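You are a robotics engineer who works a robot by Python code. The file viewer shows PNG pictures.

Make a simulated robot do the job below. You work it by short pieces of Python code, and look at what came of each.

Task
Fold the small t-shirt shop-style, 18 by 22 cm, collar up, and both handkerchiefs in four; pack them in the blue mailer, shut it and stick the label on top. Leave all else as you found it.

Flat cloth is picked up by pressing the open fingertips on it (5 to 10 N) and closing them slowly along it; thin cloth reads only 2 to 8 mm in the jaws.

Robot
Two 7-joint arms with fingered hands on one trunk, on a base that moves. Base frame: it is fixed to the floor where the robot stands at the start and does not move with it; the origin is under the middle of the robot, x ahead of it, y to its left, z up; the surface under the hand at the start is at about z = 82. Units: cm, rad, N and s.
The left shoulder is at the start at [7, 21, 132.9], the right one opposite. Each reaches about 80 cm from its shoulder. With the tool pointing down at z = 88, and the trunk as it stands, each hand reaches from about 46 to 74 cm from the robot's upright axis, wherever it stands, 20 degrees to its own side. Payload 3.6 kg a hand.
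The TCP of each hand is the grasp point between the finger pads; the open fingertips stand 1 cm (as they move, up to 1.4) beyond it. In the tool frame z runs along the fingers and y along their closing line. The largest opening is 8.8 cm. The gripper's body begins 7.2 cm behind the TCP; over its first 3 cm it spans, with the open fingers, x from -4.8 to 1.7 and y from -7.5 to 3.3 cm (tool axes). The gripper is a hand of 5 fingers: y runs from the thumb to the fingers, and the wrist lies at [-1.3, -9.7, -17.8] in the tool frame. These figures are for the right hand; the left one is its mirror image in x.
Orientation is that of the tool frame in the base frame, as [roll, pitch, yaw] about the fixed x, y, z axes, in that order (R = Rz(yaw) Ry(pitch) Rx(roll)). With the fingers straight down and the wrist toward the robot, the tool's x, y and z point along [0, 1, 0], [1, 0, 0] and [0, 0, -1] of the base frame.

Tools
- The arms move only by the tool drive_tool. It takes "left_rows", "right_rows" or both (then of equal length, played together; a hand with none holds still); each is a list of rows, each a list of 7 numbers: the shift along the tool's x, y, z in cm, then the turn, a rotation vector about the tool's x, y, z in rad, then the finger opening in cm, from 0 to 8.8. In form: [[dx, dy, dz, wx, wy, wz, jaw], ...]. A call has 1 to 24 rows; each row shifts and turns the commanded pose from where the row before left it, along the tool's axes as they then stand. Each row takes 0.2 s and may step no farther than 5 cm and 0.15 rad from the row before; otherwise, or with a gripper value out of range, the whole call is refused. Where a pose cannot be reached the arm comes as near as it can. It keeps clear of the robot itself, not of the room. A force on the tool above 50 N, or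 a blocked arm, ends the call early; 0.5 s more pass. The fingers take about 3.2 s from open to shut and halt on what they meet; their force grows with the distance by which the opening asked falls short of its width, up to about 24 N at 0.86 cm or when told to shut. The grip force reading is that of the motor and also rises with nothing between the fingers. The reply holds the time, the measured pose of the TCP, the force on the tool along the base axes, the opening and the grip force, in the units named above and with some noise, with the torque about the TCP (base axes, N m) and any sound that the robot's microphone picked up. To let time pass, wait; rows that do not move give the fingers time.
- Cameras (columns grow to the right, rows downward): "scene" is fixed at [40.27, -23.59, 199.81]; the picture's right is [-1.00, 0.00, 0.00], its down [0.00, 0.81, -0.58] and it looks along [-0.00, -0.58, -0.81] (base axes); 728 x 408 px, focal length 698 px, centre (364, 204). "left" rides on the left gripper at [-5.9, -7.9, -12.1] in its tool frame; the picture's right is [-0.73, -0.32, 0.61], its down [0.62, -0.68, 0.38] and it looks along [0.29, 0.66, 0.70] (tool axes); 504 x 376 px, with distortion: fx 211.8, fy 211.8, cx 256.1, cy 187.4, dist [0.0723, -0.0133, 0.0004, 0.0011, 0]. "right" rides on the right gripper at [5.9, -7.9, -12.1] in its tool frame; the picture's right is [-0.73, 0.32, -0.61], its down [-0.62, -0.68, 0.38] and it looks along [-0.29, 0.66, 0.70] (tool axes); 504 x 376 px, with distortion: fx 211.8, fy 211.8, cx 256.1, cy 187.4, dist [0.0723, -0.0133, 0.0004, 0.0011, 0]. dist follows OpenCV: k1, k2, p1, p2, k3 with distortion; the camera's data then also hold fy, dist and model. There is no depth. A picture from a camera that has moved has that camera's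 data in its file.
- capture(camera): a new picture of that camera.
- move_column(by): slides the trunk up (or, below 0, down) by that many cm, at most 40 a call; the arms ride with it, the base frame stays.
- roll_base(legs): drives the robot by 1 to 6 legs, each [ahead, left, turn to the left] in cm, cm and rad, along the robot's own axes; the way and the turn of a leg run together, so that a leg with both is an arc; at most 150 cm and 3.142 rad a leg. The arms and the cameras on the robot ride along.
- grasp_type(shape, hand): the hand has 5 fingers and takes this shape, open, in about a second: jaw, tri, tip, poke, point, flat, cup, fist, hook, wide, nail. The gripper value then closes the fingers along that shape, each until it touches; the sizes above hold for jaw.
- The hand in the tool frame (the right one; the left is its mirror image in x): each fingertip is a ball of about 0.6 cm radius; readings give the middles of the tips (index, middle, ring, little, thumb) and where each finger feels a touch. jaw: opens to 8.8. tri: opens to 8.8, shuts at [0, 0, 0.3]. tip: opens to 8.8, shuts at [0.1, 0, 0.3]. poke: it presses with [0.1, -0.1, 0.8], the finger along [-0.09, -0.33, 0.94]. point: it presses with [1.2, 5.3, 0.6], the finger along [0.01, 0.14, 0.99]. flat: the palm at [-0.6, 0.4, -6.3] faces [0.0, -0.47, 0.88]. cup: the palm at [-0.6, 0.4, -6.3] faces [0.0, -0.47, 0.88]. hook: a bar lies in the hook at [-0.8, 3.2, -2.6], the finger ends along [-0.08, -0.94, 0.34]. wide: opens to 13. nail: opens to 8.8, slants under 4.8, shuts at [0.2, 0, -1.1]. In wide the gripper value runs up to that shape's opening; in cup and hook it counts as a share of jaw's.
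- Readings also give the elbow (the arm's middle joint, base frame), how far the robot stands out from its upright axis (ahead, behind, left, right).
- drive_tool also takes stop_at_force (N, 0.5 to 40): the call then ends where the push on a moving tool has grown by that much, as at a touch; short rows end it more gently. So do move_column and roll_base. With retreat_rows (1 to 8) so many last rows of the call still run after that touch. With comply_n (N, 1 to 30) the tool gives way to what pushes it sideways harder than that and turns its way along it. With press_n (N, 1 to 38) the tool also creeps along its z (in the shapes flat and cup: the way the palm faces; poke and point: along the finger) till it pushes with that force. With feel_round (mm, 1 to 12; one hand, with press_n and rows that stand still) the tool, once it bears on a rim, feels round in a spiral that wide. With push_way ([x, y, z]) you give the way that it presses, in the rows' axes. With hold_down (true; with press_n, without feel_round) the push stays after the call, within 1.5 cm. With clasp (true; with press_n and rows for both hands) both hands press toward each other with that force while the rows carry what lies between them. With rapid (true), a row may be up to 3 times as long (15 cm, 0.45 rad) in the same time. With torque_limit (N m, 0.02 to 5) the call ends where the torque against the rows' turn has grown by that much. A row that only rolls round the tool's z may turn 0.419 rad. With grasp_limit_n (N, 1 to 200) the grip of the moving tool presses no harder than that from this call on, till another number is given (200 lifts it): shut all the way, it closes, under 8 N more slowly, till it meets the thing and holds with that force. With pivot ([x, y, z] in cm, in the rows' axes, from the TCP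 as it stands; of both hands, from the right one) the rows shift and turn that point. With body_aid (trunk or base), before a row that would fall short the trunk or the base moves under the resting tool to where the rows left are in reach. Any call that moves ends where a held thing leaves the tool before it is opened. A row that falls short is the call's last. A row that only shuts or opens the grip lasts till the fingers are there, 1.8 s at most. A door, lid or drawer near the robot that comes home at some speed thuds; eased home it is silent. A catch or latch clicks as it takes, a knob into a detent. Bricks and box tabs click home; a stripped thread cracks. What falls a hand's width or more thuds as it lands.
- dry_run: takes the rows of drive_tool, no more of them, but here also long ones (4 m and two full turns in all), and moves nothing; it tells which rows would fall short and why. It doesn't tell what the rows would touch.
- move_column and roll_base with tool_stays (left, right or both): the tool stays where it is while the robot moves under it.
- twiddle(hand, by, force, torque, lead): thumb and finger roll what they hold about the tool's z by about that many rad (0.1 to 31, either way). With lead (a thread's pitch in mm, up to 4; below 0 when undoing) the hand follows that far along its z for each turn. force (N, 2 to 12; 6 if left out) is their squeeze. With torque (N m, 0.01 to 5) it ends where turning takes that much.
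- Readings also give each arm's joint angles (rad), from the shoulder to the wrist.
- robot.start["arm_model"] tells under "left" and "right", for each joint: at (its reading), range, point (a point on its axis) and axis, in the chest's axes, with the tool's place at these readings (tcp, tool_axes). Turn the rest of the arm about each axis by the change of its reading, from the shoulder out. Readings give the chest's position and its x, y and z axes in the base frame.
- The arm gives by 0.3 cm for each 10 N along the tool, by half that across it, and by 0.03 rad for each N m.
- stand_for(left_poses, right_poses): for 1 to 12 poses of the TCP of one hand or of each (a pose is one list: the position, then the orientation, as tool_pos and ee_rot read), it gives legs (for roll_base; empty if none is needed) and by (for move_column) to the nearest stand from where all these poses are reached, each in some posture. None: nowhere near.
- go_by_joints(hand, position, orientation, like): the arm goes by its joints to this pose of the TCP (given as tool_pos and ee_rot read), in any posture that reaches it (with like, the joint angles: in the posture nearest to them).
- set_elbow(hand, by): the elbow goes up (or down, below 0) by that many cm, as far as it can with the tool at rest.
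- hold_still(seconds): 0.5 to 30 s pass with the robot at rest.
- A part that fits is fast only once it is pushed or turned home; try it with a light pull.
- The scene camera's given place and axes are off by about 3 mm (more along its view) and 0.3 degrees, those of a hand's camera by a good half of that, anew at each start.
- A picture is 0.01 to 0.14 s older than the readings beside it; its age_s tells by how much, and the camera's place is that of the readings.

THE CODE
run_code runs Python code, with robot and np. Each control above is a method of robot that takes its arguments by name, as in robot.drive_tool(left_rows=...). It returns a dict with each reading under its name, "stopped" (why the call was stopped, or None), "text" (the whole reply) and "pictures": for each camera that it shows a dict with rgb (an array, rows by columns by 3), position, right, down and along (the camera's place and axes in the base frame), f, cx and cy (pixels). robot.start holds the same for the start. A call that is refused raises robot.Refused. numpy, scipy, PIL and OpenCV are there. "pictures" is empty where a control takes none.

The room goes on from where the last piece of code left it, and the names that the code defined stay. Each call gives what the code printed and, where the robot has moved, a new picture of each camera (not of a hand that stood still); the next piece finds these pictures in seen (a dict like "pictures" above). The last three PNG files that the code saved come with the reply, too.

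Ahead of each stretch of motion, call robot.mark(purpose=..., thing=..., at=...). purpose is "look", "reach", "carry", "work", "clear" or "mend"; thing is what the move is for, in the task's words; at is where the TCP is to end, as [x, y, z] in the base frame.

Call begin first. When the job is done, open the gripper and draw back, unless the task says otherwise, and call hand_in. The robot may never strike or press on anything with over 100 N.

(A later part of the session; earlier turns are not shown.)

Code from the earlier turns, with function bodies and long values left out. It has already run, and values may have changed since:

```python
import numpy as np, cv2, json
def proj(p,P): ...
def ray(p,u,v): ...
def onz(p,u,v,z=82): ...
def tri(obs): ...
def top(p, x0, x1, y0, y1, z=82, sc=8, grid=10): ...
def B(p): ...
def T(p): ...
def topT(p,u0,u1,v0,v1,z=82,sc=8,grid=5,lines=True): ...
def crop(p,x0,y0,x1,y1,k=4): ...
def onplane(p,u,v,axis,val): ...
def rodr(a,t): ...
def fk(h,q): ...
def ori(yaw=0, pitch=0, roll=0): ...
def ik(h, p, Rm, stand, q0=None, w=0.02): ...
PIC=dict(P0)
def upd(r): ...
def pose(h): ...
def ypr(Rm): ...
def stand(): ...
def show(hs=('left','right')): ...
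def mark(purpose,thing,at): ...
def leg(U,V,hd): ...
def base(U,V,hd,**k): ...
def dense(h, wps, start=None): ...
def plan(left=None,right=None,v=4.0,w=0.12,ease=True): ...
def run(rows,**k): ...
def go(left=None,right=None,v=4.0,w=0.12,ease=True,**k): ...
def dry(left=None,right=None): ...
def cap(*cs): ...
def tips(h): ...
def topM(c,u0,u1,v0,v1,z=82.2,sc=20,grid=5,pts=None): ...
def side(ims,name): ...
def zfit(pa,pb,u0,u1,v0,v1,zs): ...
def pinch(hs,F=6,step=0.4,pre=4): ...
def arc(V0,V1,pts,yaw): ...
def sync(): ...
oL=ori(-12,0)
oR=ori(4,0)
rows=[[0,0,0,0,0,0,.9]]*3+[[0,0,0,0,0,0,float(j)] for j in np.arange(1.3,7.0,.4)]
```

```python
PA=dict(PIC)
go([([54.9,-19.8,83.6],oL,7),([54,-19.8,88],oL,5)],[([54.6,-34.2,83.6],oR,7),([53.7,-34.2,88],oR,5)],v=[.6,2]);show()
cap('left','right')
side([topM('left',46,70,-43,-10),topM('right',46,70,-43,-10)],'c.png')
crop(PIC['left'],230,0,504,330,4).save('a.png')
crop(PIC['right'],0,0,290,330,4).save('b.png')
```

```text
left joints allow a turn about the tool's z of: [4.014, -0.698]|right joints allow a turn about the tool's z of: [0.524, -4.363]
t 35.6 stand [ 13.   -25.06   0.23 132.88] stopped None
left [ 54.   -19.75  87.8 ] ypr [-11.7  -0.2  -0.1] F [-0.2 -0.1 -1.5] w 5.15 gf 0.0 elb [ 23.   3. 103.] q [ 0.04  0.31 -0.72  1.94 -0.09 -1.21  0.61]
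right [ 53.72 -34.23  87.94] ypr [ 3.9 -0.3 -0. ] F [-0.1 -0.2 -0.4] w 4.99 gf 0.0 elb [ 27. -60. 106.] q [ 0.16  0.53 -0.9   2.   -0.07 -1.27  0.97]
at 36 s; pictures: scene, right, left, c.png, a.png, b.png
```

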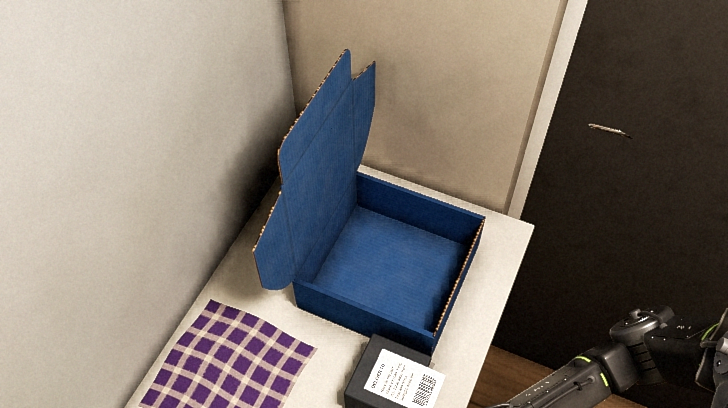

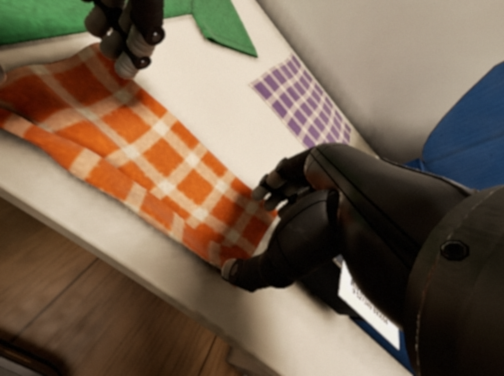

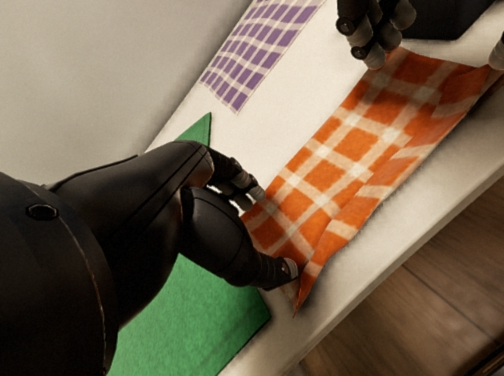

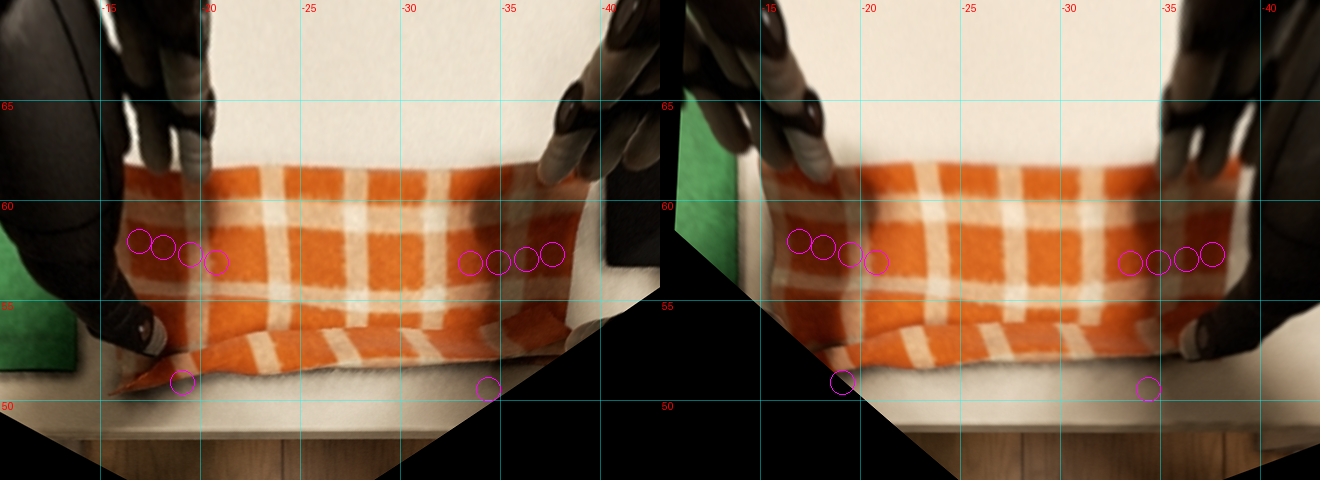

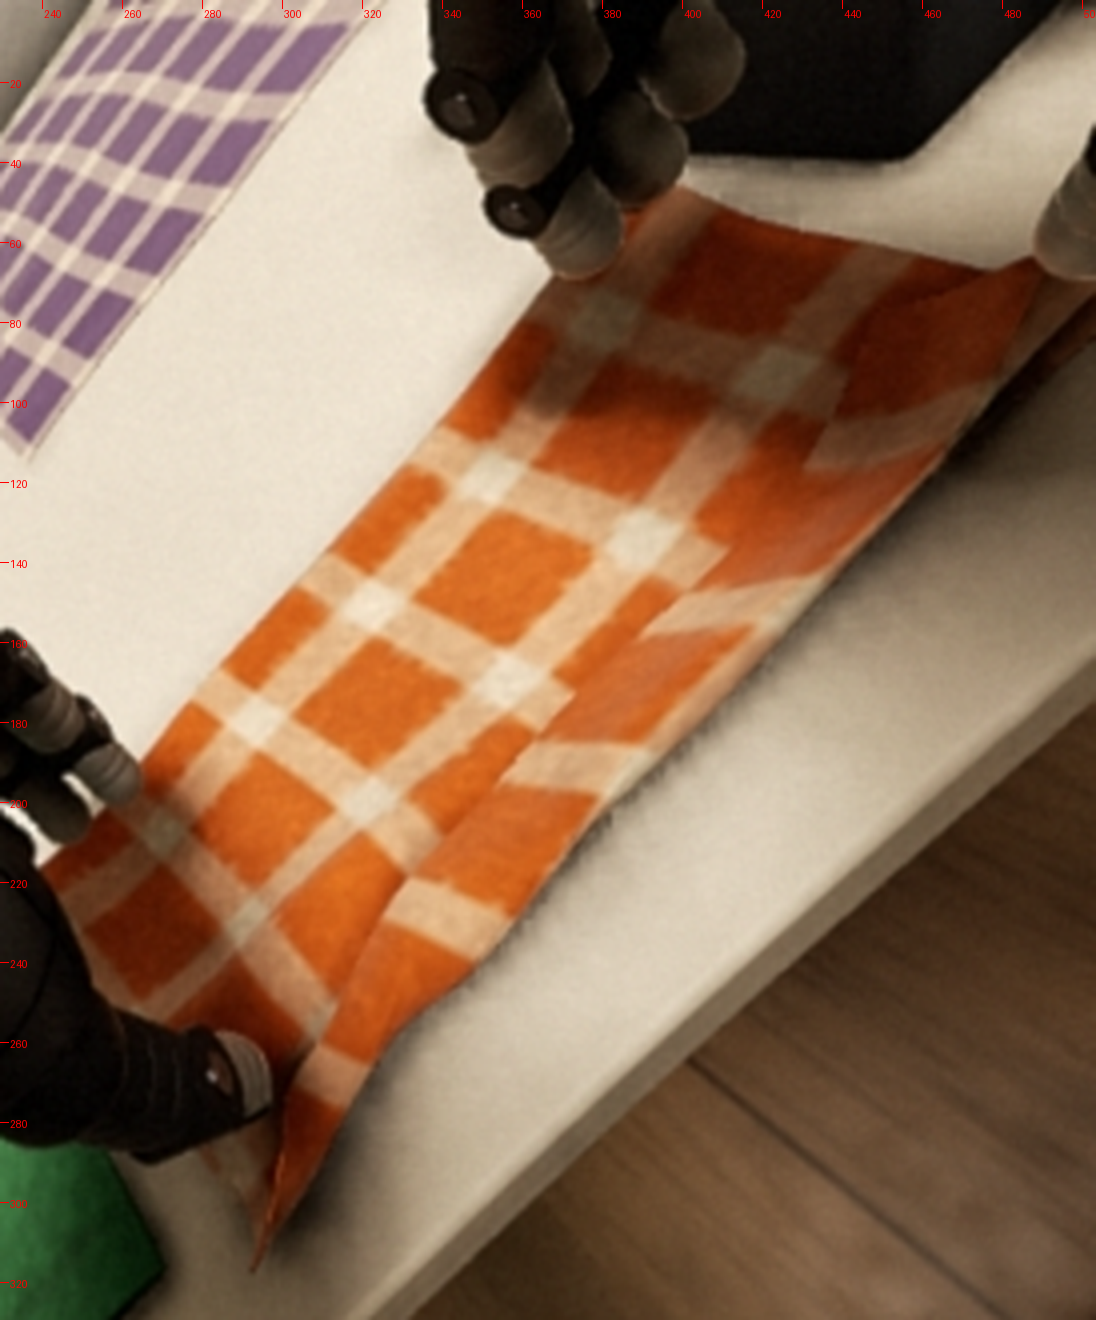

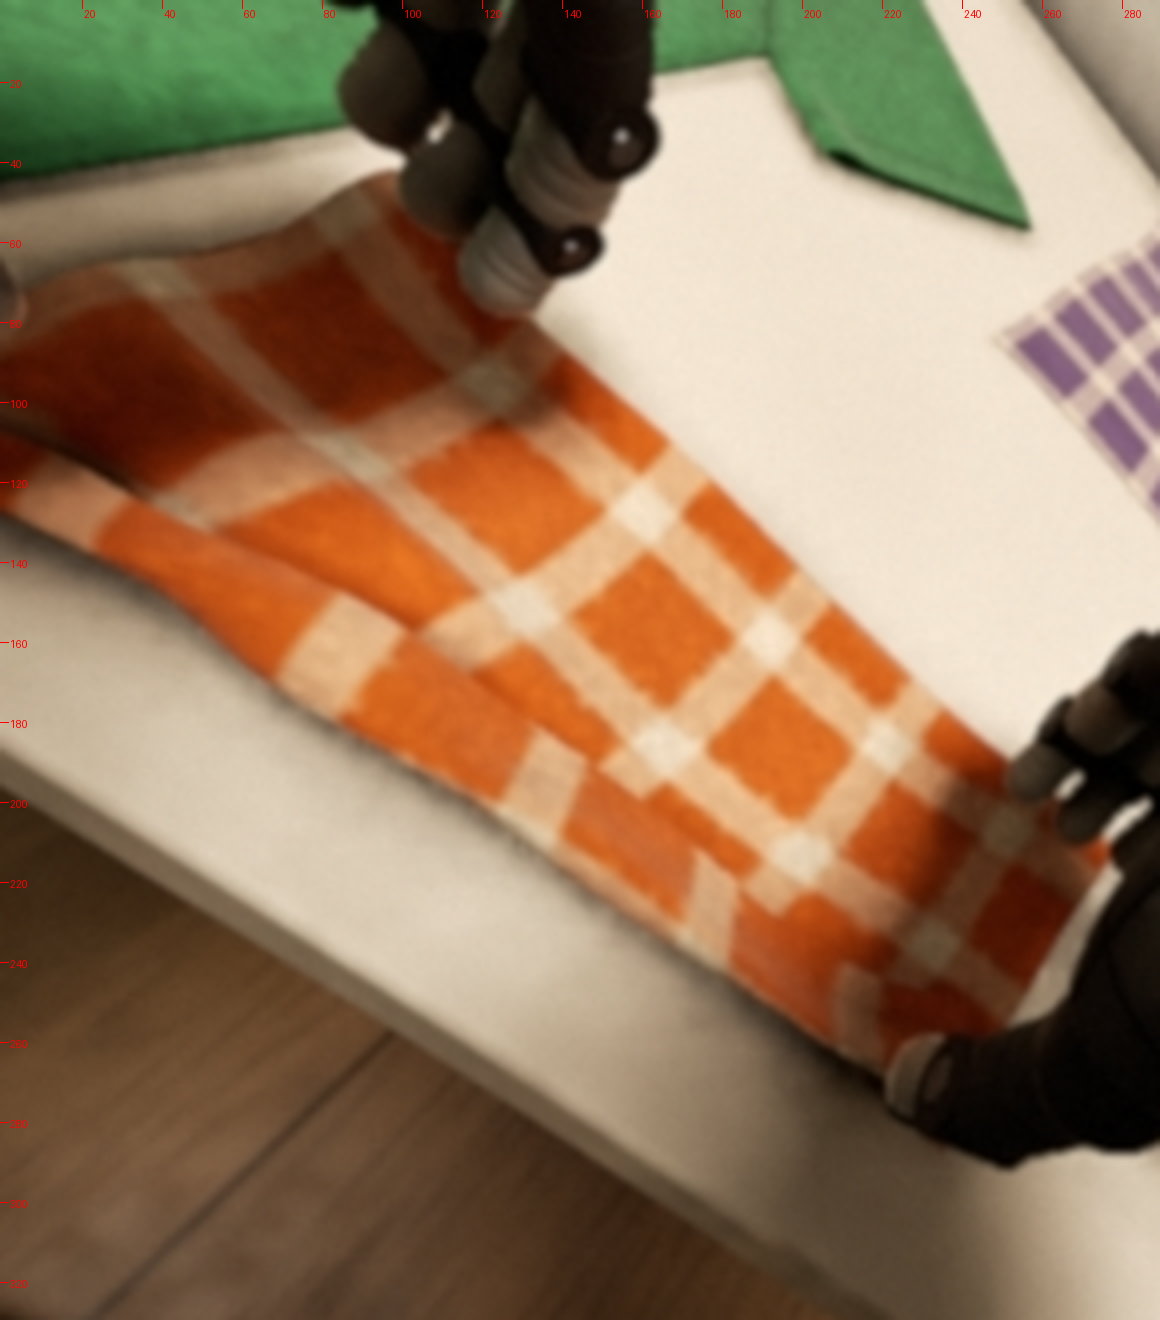

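```python
oL=ori(-24,0);oR=ori(14,0)
# thumb (y=-1.1 at opening 0.9) on the strip's edge
tl=np.array([52.9,-22.3,0]);tr=np.array([53.5,-35.0,0])
pl=tl+oL[:,1]*1.05;pr=tr+oR[:,1]*1.05
go([([pl[0],pl[1],85],oL,0.9),([pl[0],pl[1],83.35],oL,0.9)],[([pr[0],pr[1],85],oR,0.9),([pr[0],pr[1],83.35],oR,0.9)],v=[.5,.7]);show()
cap('left','right')
side([topM('left',46,66,-43,-10),topM('right',46,66,-43,-10)],'a.png')
rows=[[0,0,0,0,0,0,.9]]*3+[[0,0,0,0,0,0,float(j)] for j in np.arange(1.3,6.2,.4)]
run({'left_rows':rows,'right_rows':rows},press_n=5);show()
cap('left','right')
side([topM('left',46,66,-43,-10),topM('right',46,66,-43,-10)],'c.png')
```

```text
left joints allow a turn about the tool's z of: [3.665, -0.873]|right joints allow a turn about the tool's z of: [1.047, -4.014]
t 38.8 stand [ 13.   -25.06   0.23 132.92] stopped None
left [ 53.85 -22.76  83.31] ypr [-24.3  -0.1  -0.1] F [-0.7 -0.4 -0.6] w 0.99 gf 0.1 elb [ 25.   3. 103.] q [ 0.09  0.3  -0.81  1.75  0.   -1.    0.47]
right [ 54.55 -34.7   83.31] ypr [14.3  0.1 -0.1] F [0.1 0.  0.2] w 0.84 gf 0.0 elb [ 27. -61. 107.] q [ 0.2   0.57 -0.96  1.83  0.   -1.    0.86]
left joints allow a turn about the tool's z of: [3.665, -0.873]|right joints allow a turn about the tool's z of: [1.047, -4.014]
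t 45.6 stand [ 13.   -25.06   0.23 132.93] stopped None
left [ 53.85 -22.81  83.06] ypr [-24.2   0.2  -0.1] F [-1.  -0.9  7.1] w 5.63 gf 9.0 elb [ 25.   3. 103.] q [ 0.09  0.3  -0.81  1.74 -0.   -0.99  0.47]
right [ 54.54 -34.75  83.02] ypr [14.3  0.4 -0.1] F [-0.3  0.5  4.6] w 6.47 gf 7.5 elb [ 27. -61. 107.] q [ 0.19  0.57 -0.95  1.81 -0.   -0.98  0.86]
at 46 s; pictures: scene, right, left, a.png, c.png
```

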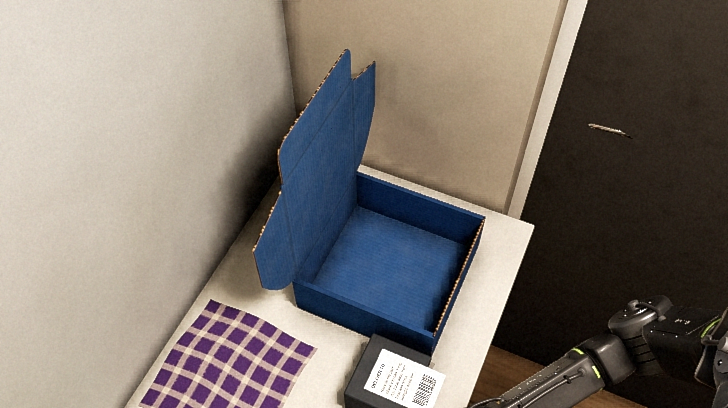

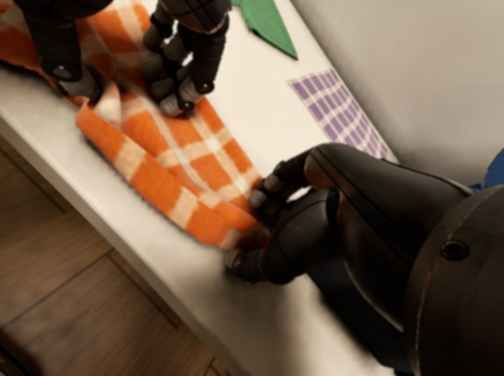

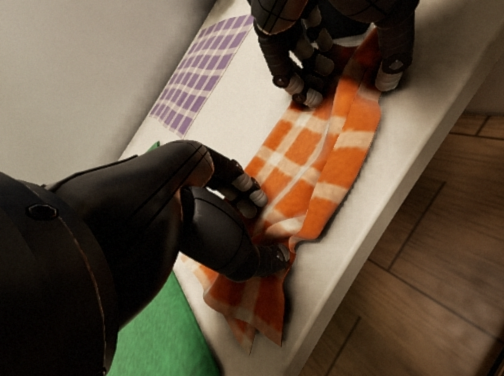

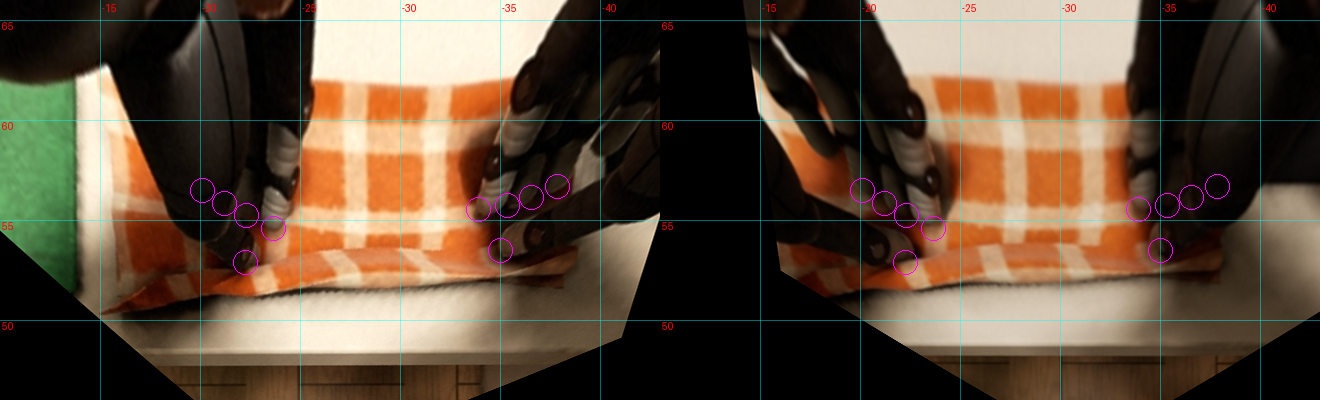

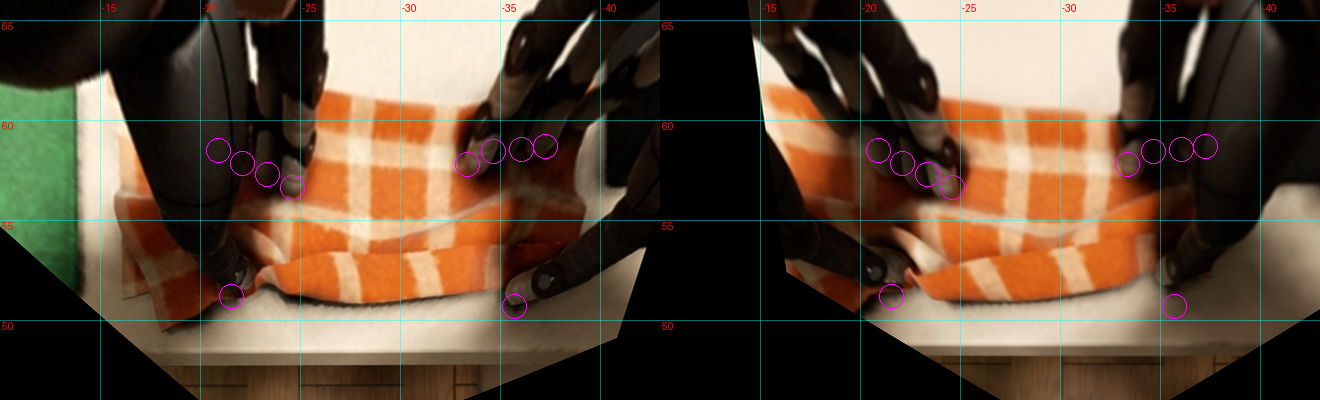

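```python
oL=ori(-15,0);oR=ori(6,0)
go([([53.8,-22.6,85],ori(-22),5.6),([53,-19.5,89],oL,3)],[([54.5,-34.7,85],ori(12),5.6),([53,-34.7,89],oR,3)],v=[1,2]);show()
cap('left','right')
side([topM('left',46,66,-43,-10),topM('right',46,66,-43,-10)],'c.png')
crop(PIC['left'],230,0,504,330,4).save('a.png')
crop(PIC['right'],0,0,290,330,4).save('b.png')
```

```text
left joints allow a turn about the tool's z of: [4.189, -0.698]|right joints allow a turn about the tool's z of: [0.175, -4.363]
t 48.6 stand [ 13.   -25.06   0.23 132.92] stopped None
left [ 53.03 -19.46  88.74] ypr [-14.7  -0.4   0.3] F [-1.2 -0.6 -1.3] w 2.95 gf 0.0 elb [ 23.   4. 103.] q [ 0.02  0.34 -0.72  1.99 -0.06 -1.23  0.56]
right [ 53.01 -34.73  88.87] ypr [ 5.7 -0.1  0.1] F [ 0.3  0.3 -0.3] w 2.95 gf 0.1 elb [ 26. -61. 106.] q [ 0.15  0.57 -0.89  2.05 -0.04 -1.27  0.95]
at 49 s; pictures: scene, right, left, c.png, a.png, b.png
```

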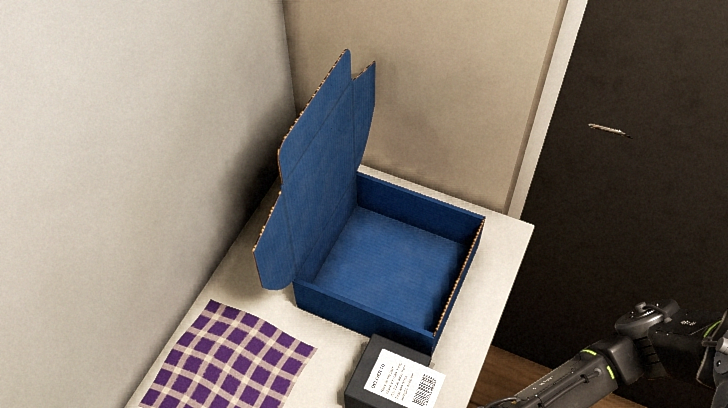

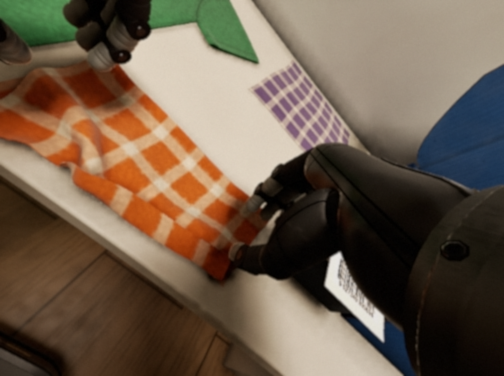

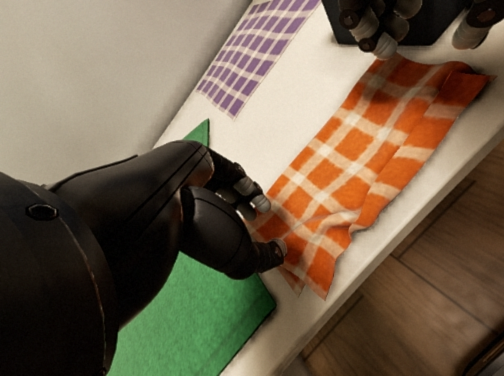

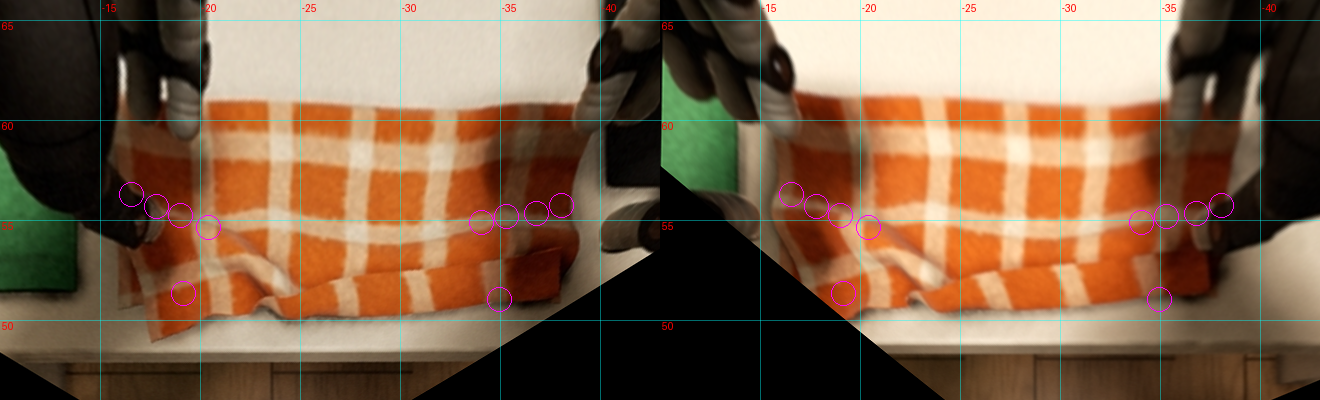

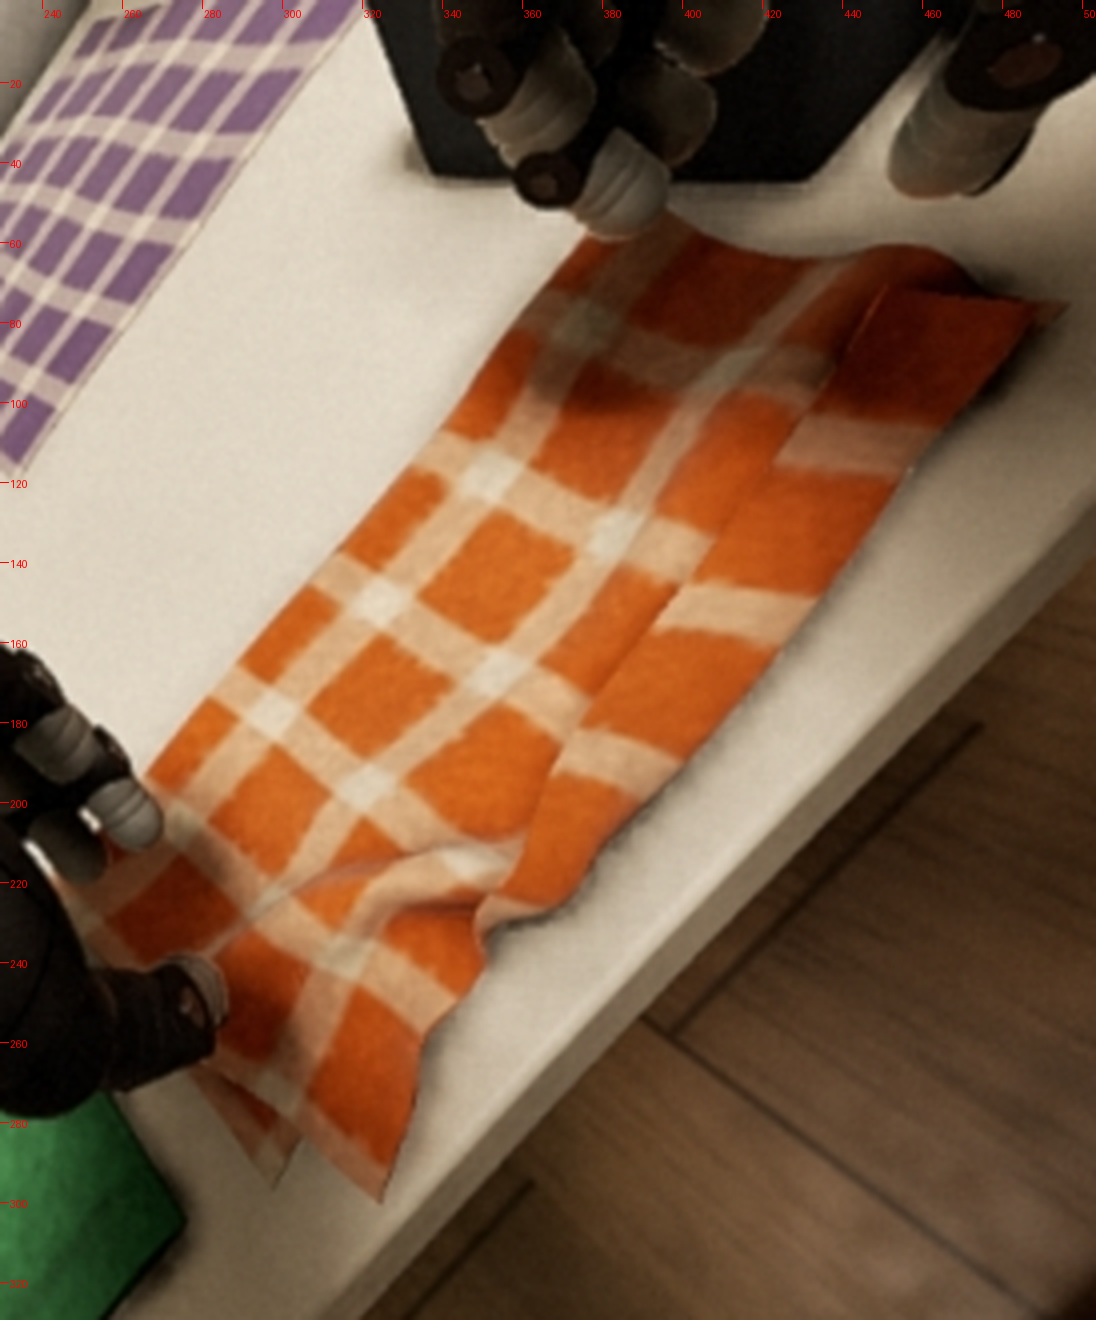

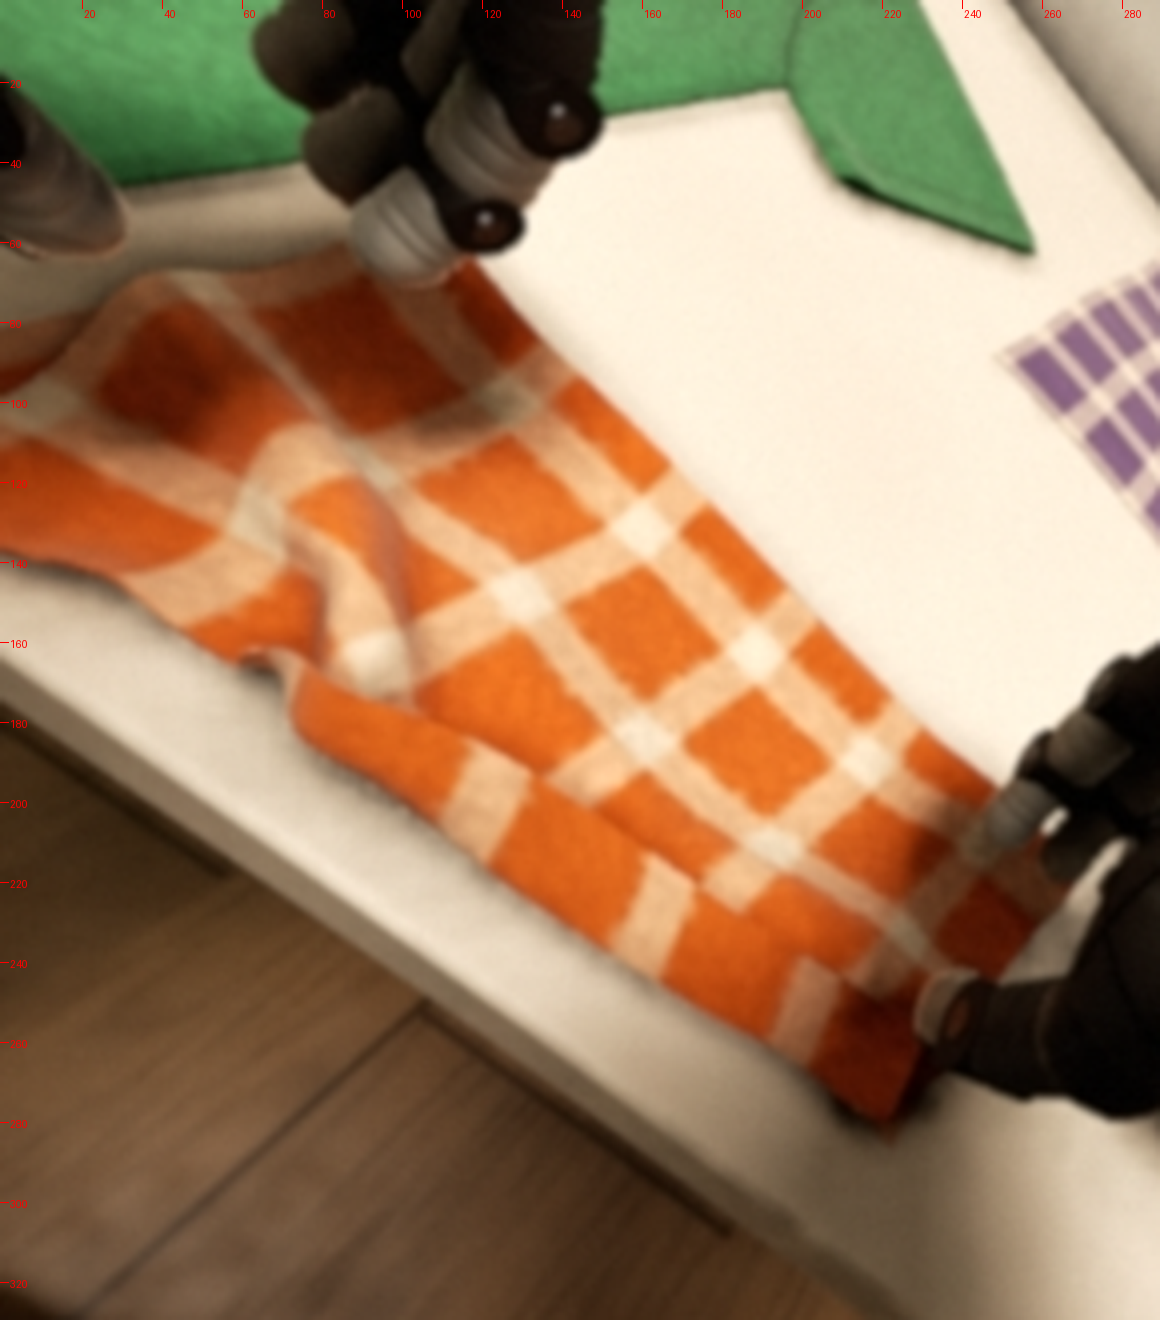

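```python
oL=ori(-13);oR=ori(4)
mark('mend','orange handkerchief',[58.5,-19.3,95])
go([([58.2,-19.3,85.5],oL,2.2),([58.5,-19.3,83.4],oL,2.2)],[([58,-35,85.5],oR,2.2),([58.3,-35,83.4],oR,2.2)],v=[2,1])
pinch(['left','right'],step=.36,pre=3);show()
cap('left','right');PA=dict(PIC)
go([([58.3,-19.5,88],oL,0),([57.5,-19.5,96],oL,0)],[([58.1,-34.8,88],oR,0),([57.3,-34.8,96],oR,0)],v=2);show()
cap('left','right')
side([crop(PA['left'],230,0,504,376,3),crop(PA['right'],0,0,290,376,3)],'a.png')
side([crop(PIC['left'],230,0,504,376,3),crop(PIC['right'],0,0,290,376,3)],'b.png')
```

```text
left joints allow a turn about the tool's z of: [2.618, -0.873]|right joints allow a turn about the tool's z of: [0.873, -3.665]
left joints allow a turn about the tool's z of: [2.618, -0.873]|right joints allow a turn about the tool's z of: [0.873, -3.491]
t 54.5 stand [ 13.   -25.05   0.23 132.9 ] stopped None
left [ 58.51 -19.42  82.97] ypr [-13.3   0.6  -0.4] F [-1.8 -2.1  7.2] w 0.57 gf 23.8 elb [ 26.   2. 103.] q [ 0.13  0.26 -0.69  1.64 -0.04 -0.99  0.55]
right [ 58.26 -34.83  83.  ] ypr [3.9 0.1 0. ] F [0.4 1.8 6.4] w 0.48 gf 24.2 elb [ 29. -58. 106.] q [ 0.23  0.46 -0.89  1.7  -0.04 -1.07  0.95]
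left joints allow a turn about the tool's z of: [3.665, 0.0]|right joints allow a turn about the tool's z of: [0.0, -4.014]
t 57.0 stand [ 13.   -25.06   0.23 132.93] stopped None
left [ 57.57 -19.52  95.63] ypr [-12.9  -0.6   0.2] F [-0.2 -0.6 -0.5] w 0.48 gf 24.1 elb [ 34.   9. 109.] q [ 0.49  0.52 -1.02  2.04  0.21 -1.4   0.89]
right [ 57.4  -34.91  95.74] ypr [ 4.4 -0.2 -0.2] F [-0.1  0.6 -0.4] w 0.46 gf 23.9 elb [ 36. -64. 113.] q [ 0.61  0.69 -1.17  2.11  0.23 -1.41  1.18]
at 58 s; pictures: scene, right, left, a.png, b.png
```

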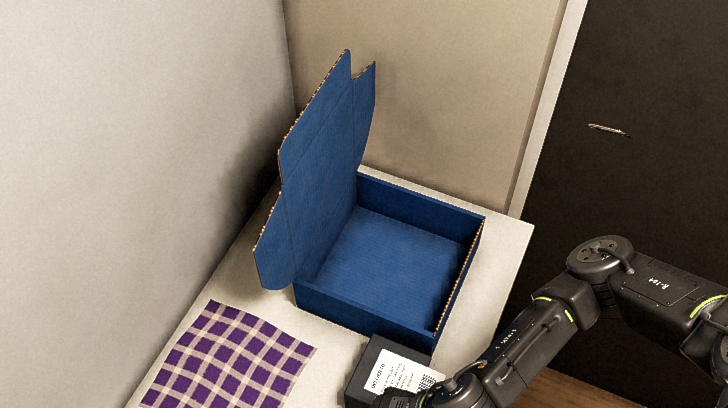

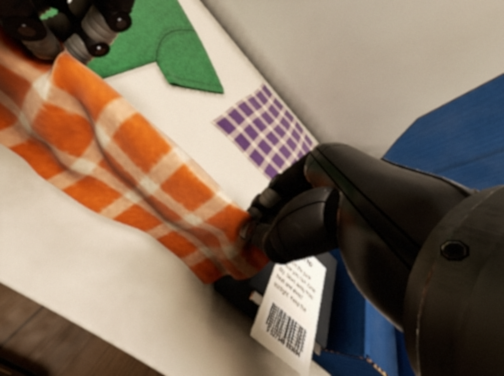

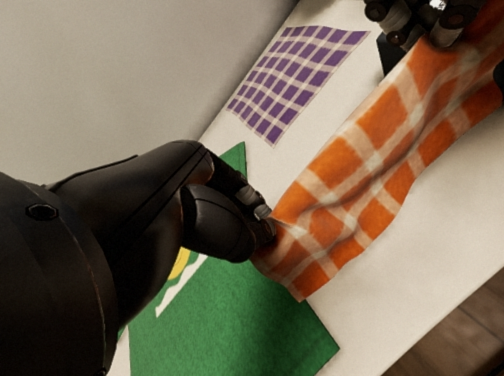

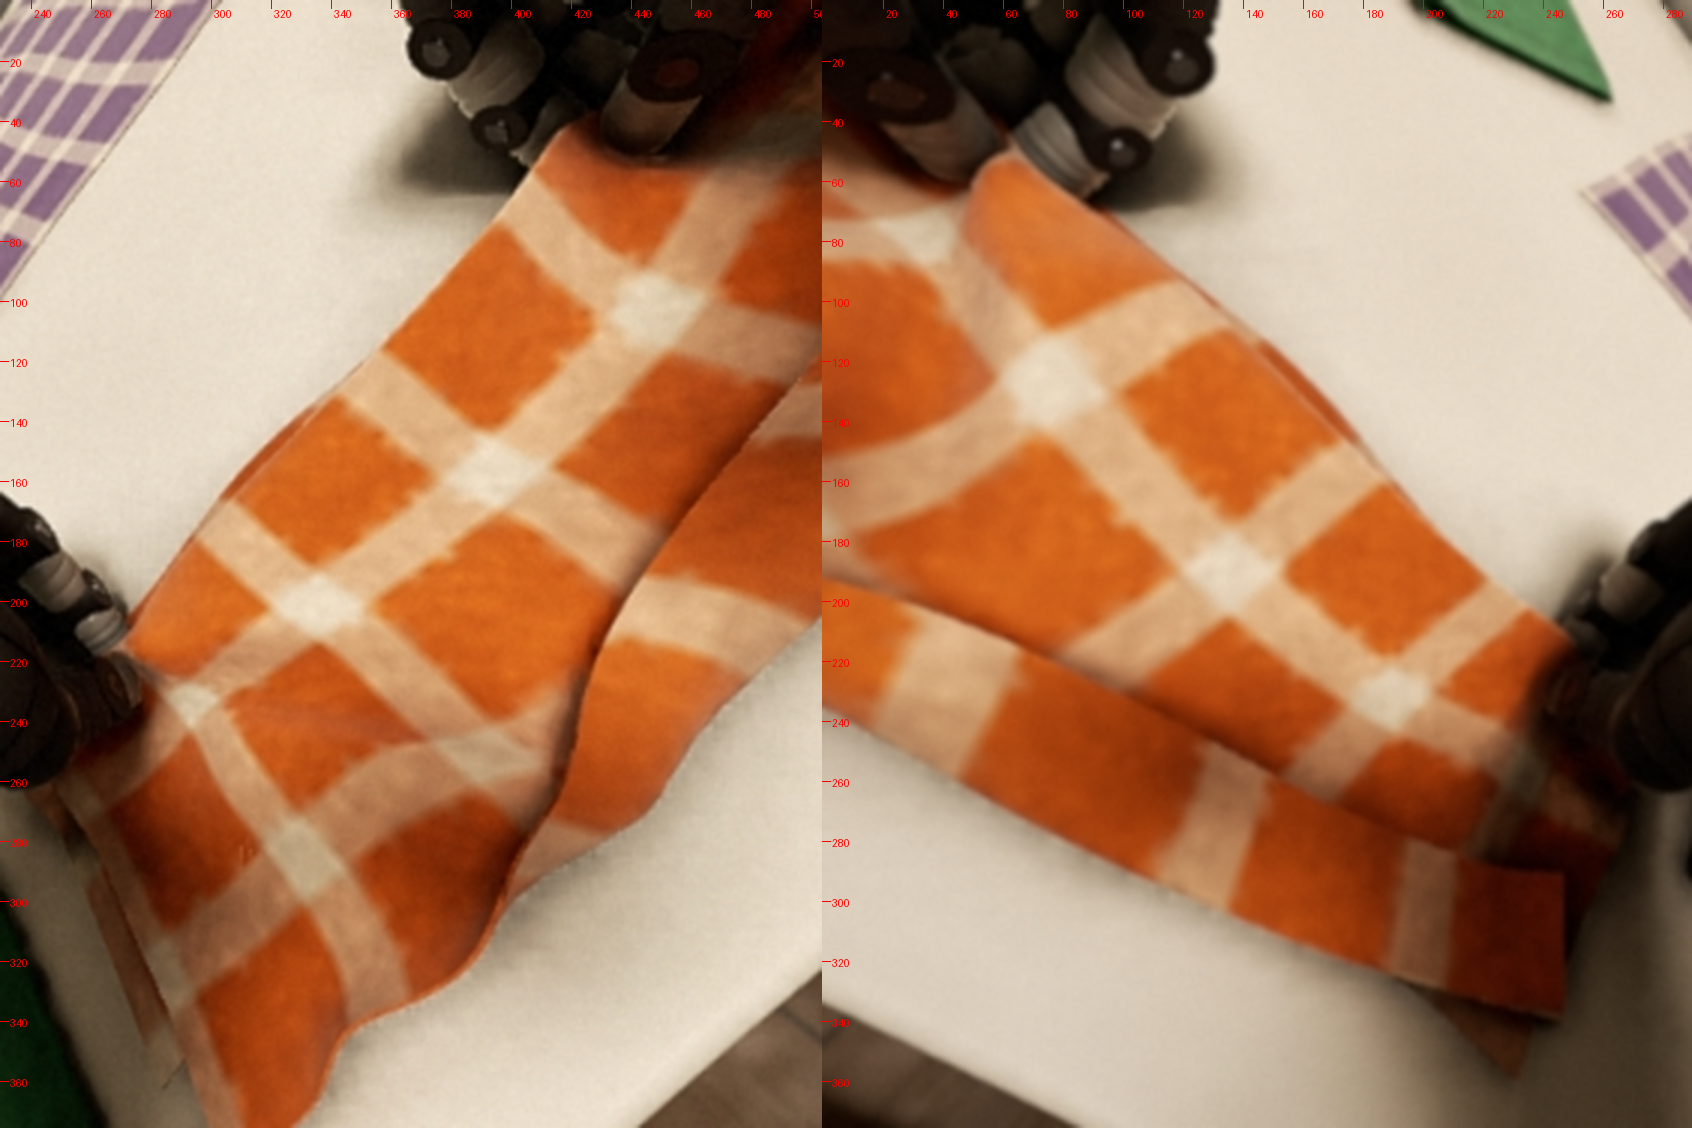

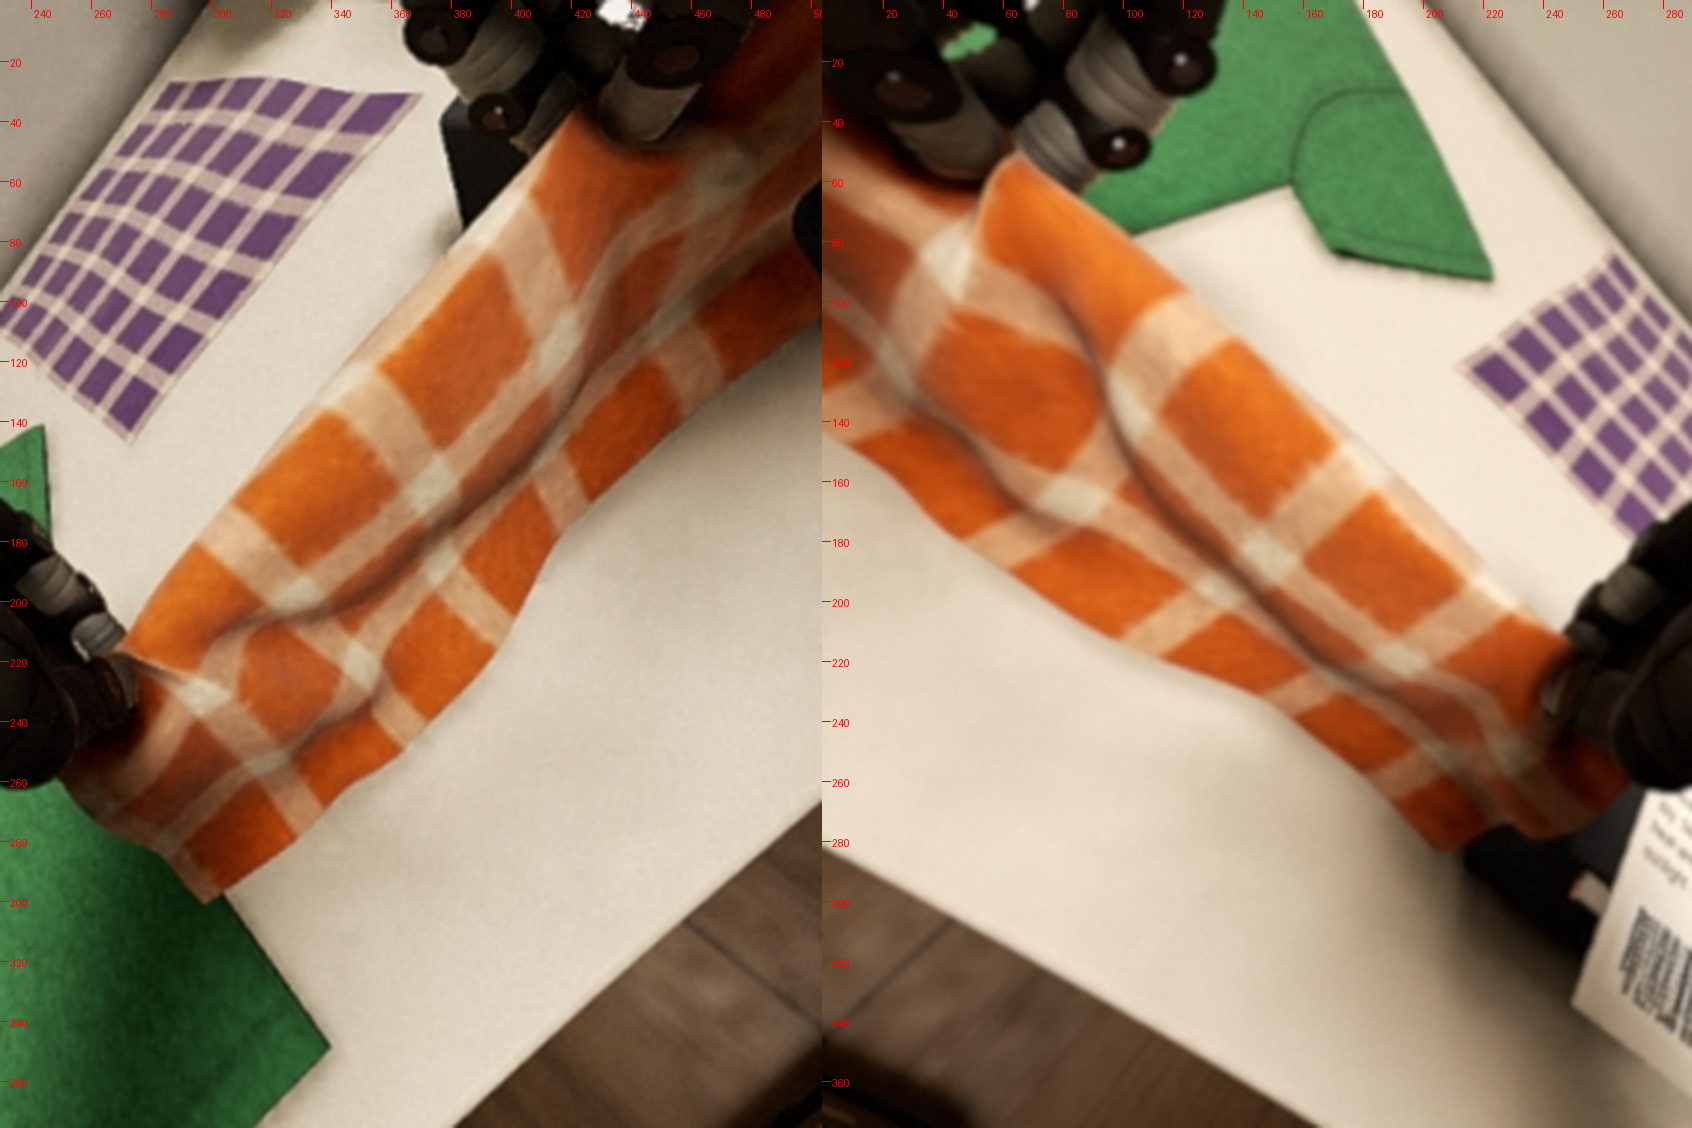

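```python
for a,b in [((366,244),(48,183)),((398,212),(105,213)),((420,170),(158,238))]:
    X,e=tri([(PIC['left'],*a),(PIC['right'],*b)]);print(T(X),e)
pts=[(58.3,92.8,3),(61,89.2,6),(64.5,86,8),(67.3,84.0,8),(68.3,83.7,6)]
go([([u,-19.4,z],ori(-13,p),0) for u,z,p in pts],[([u-.2,-34.9,z],ori(4,p),0) for u,z,p in pts],v=1.8);show()
cap('left','right')
side([topM('left',46,76,-43,-10),topM('right',46,76,-43,-10)],'c.png')
```

```text
[ 54.04 -23.22  89.03] [0.02, 0.02]
[ 54.59 -26.77  88.02] [0.26, 0.26]
[ 56.26 -31.21  85.82] [0.14, 0.14]
left joints allow a turn about the tool's z of: [0.698, -1.222]|right joints allow a turn about the tool's z of: [1.047, -0.698]
t 61.0 stand [ 13.   -25.06   0.23 132.9 ] stopped None
left [ 68.35 -19.43  83.79] ypr [-13.1   6.3   0.2] F [-0.5 -0.3 -1.5] w 0.48 gf 24.0 elb [ 37.   4. 108.] q [ 0.55  0.34 -1.07  1.34  0.08 -0.81  0.87]
right [ 68.03 -34.91  83.7 ] ypr [3.8 6.  0.1] F [-0.3  0.1  0.4] w 0.46 gf 24.0 elb [ 38. -57. 110.] q [ 0.62  0.47 -1.22  1.41  0.05 -0.89  1.19]
at 61 s; pictures: scene, right, left, c.png
```

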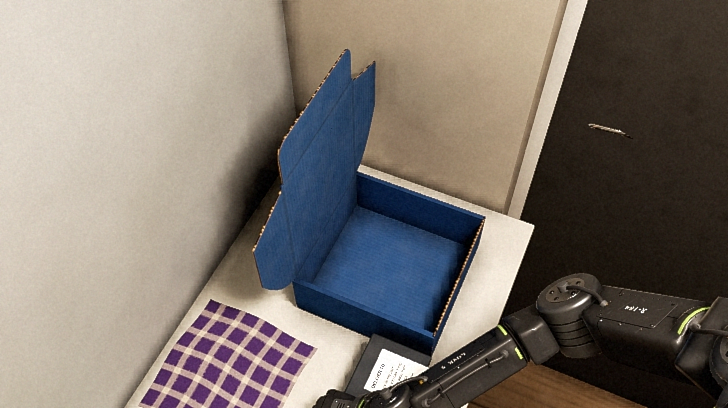

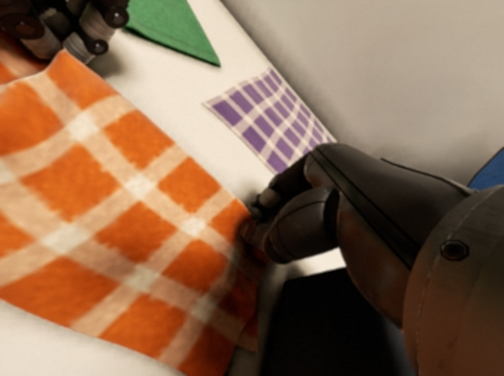

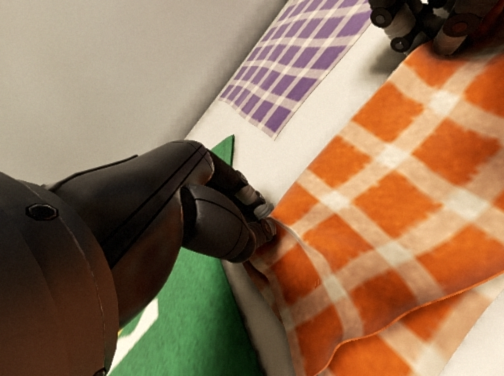

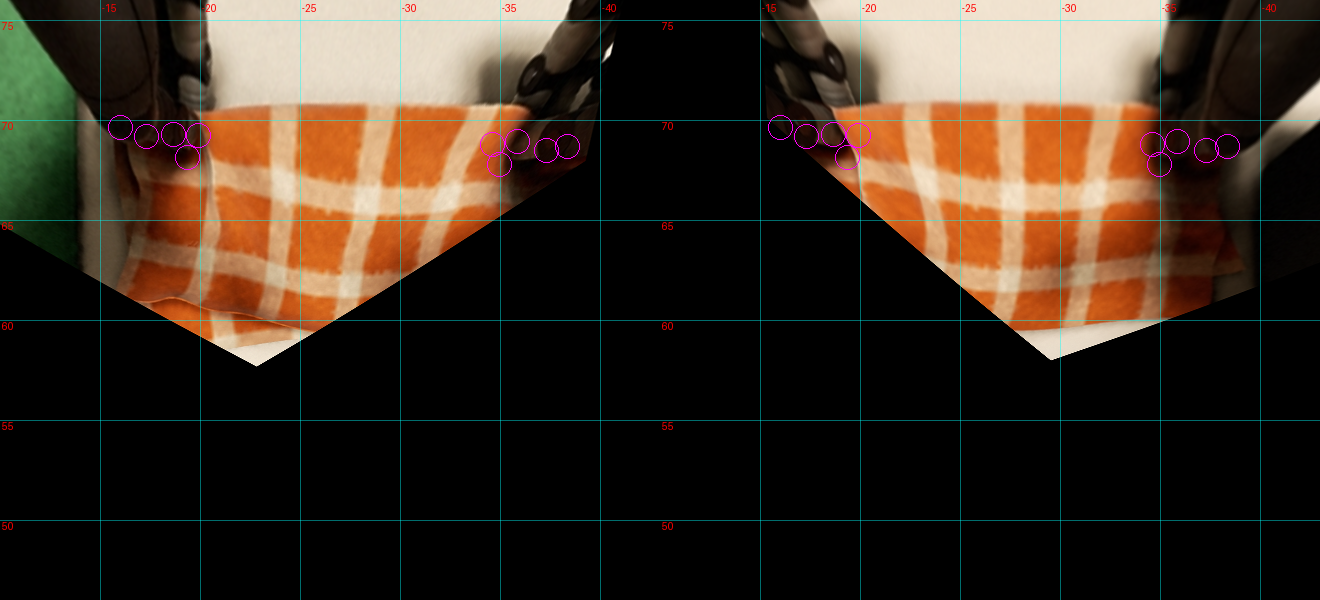

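```python
mark('clear','orange handkerchief',[60,-19,91])
go([([68.3,-19.4,83.8],ori(-13,6),1.0),([68.3,-19.4,84.3],ori(-13,6),2.2),([67.5,-19.4,87],ori(-13,6),2.6),([60,-19,91],ori(-13,6),2.6)],
   [([68.1,-34.9,83.8],ori(4,6),1.0),([68.1,-34.9,84.3],ori(4,6),2.2),([67.3,-34.9,87],ori(4,6),2.6),([60,-34.9,91],ori(4,6),2.6)],v=[.05,.25,1.5,3],ease=False);show()
cap('left','right')
side([topM('left',50,76,-43,-10),topM('right',50,76,-43,-10)],'c.png')
side([crop(PIC['left'],230,0,504,376,3),crop(PIC['right'],0,0,290,376,3)],'b.png')
```

```text
left joints allow a turn about the tool's z of: [3.84, -0.698]|right joints allow a turn about the tool's z of: [0.175, -1.222]
t 64.1 stand [ 13.   -25.06   0.23 132.9 ] stopped None
left [ 60.01 -18.94  90.98] ypr [-13.    5.9  -0.1] F [-0.3 -1.  -1.8] w 2.42 gf 0.0 elb [ 33.   9. 108.] q [ 0.44  0.53 -1.06  1.89  0.05 -1.14  0.94]
right [ 60.02 -34.85  91.05] ypr [3.9 6.  0. ] F [-0.2  0.4 -0.5] w 2.42 gf 0.1 elb [ 35. -63. 111.] q [ 0.56  0.66 -1.22  1.93  0.04 -1.21  1.24]
at 64 s; pictures: scene, right, left, c.png, b.png
```

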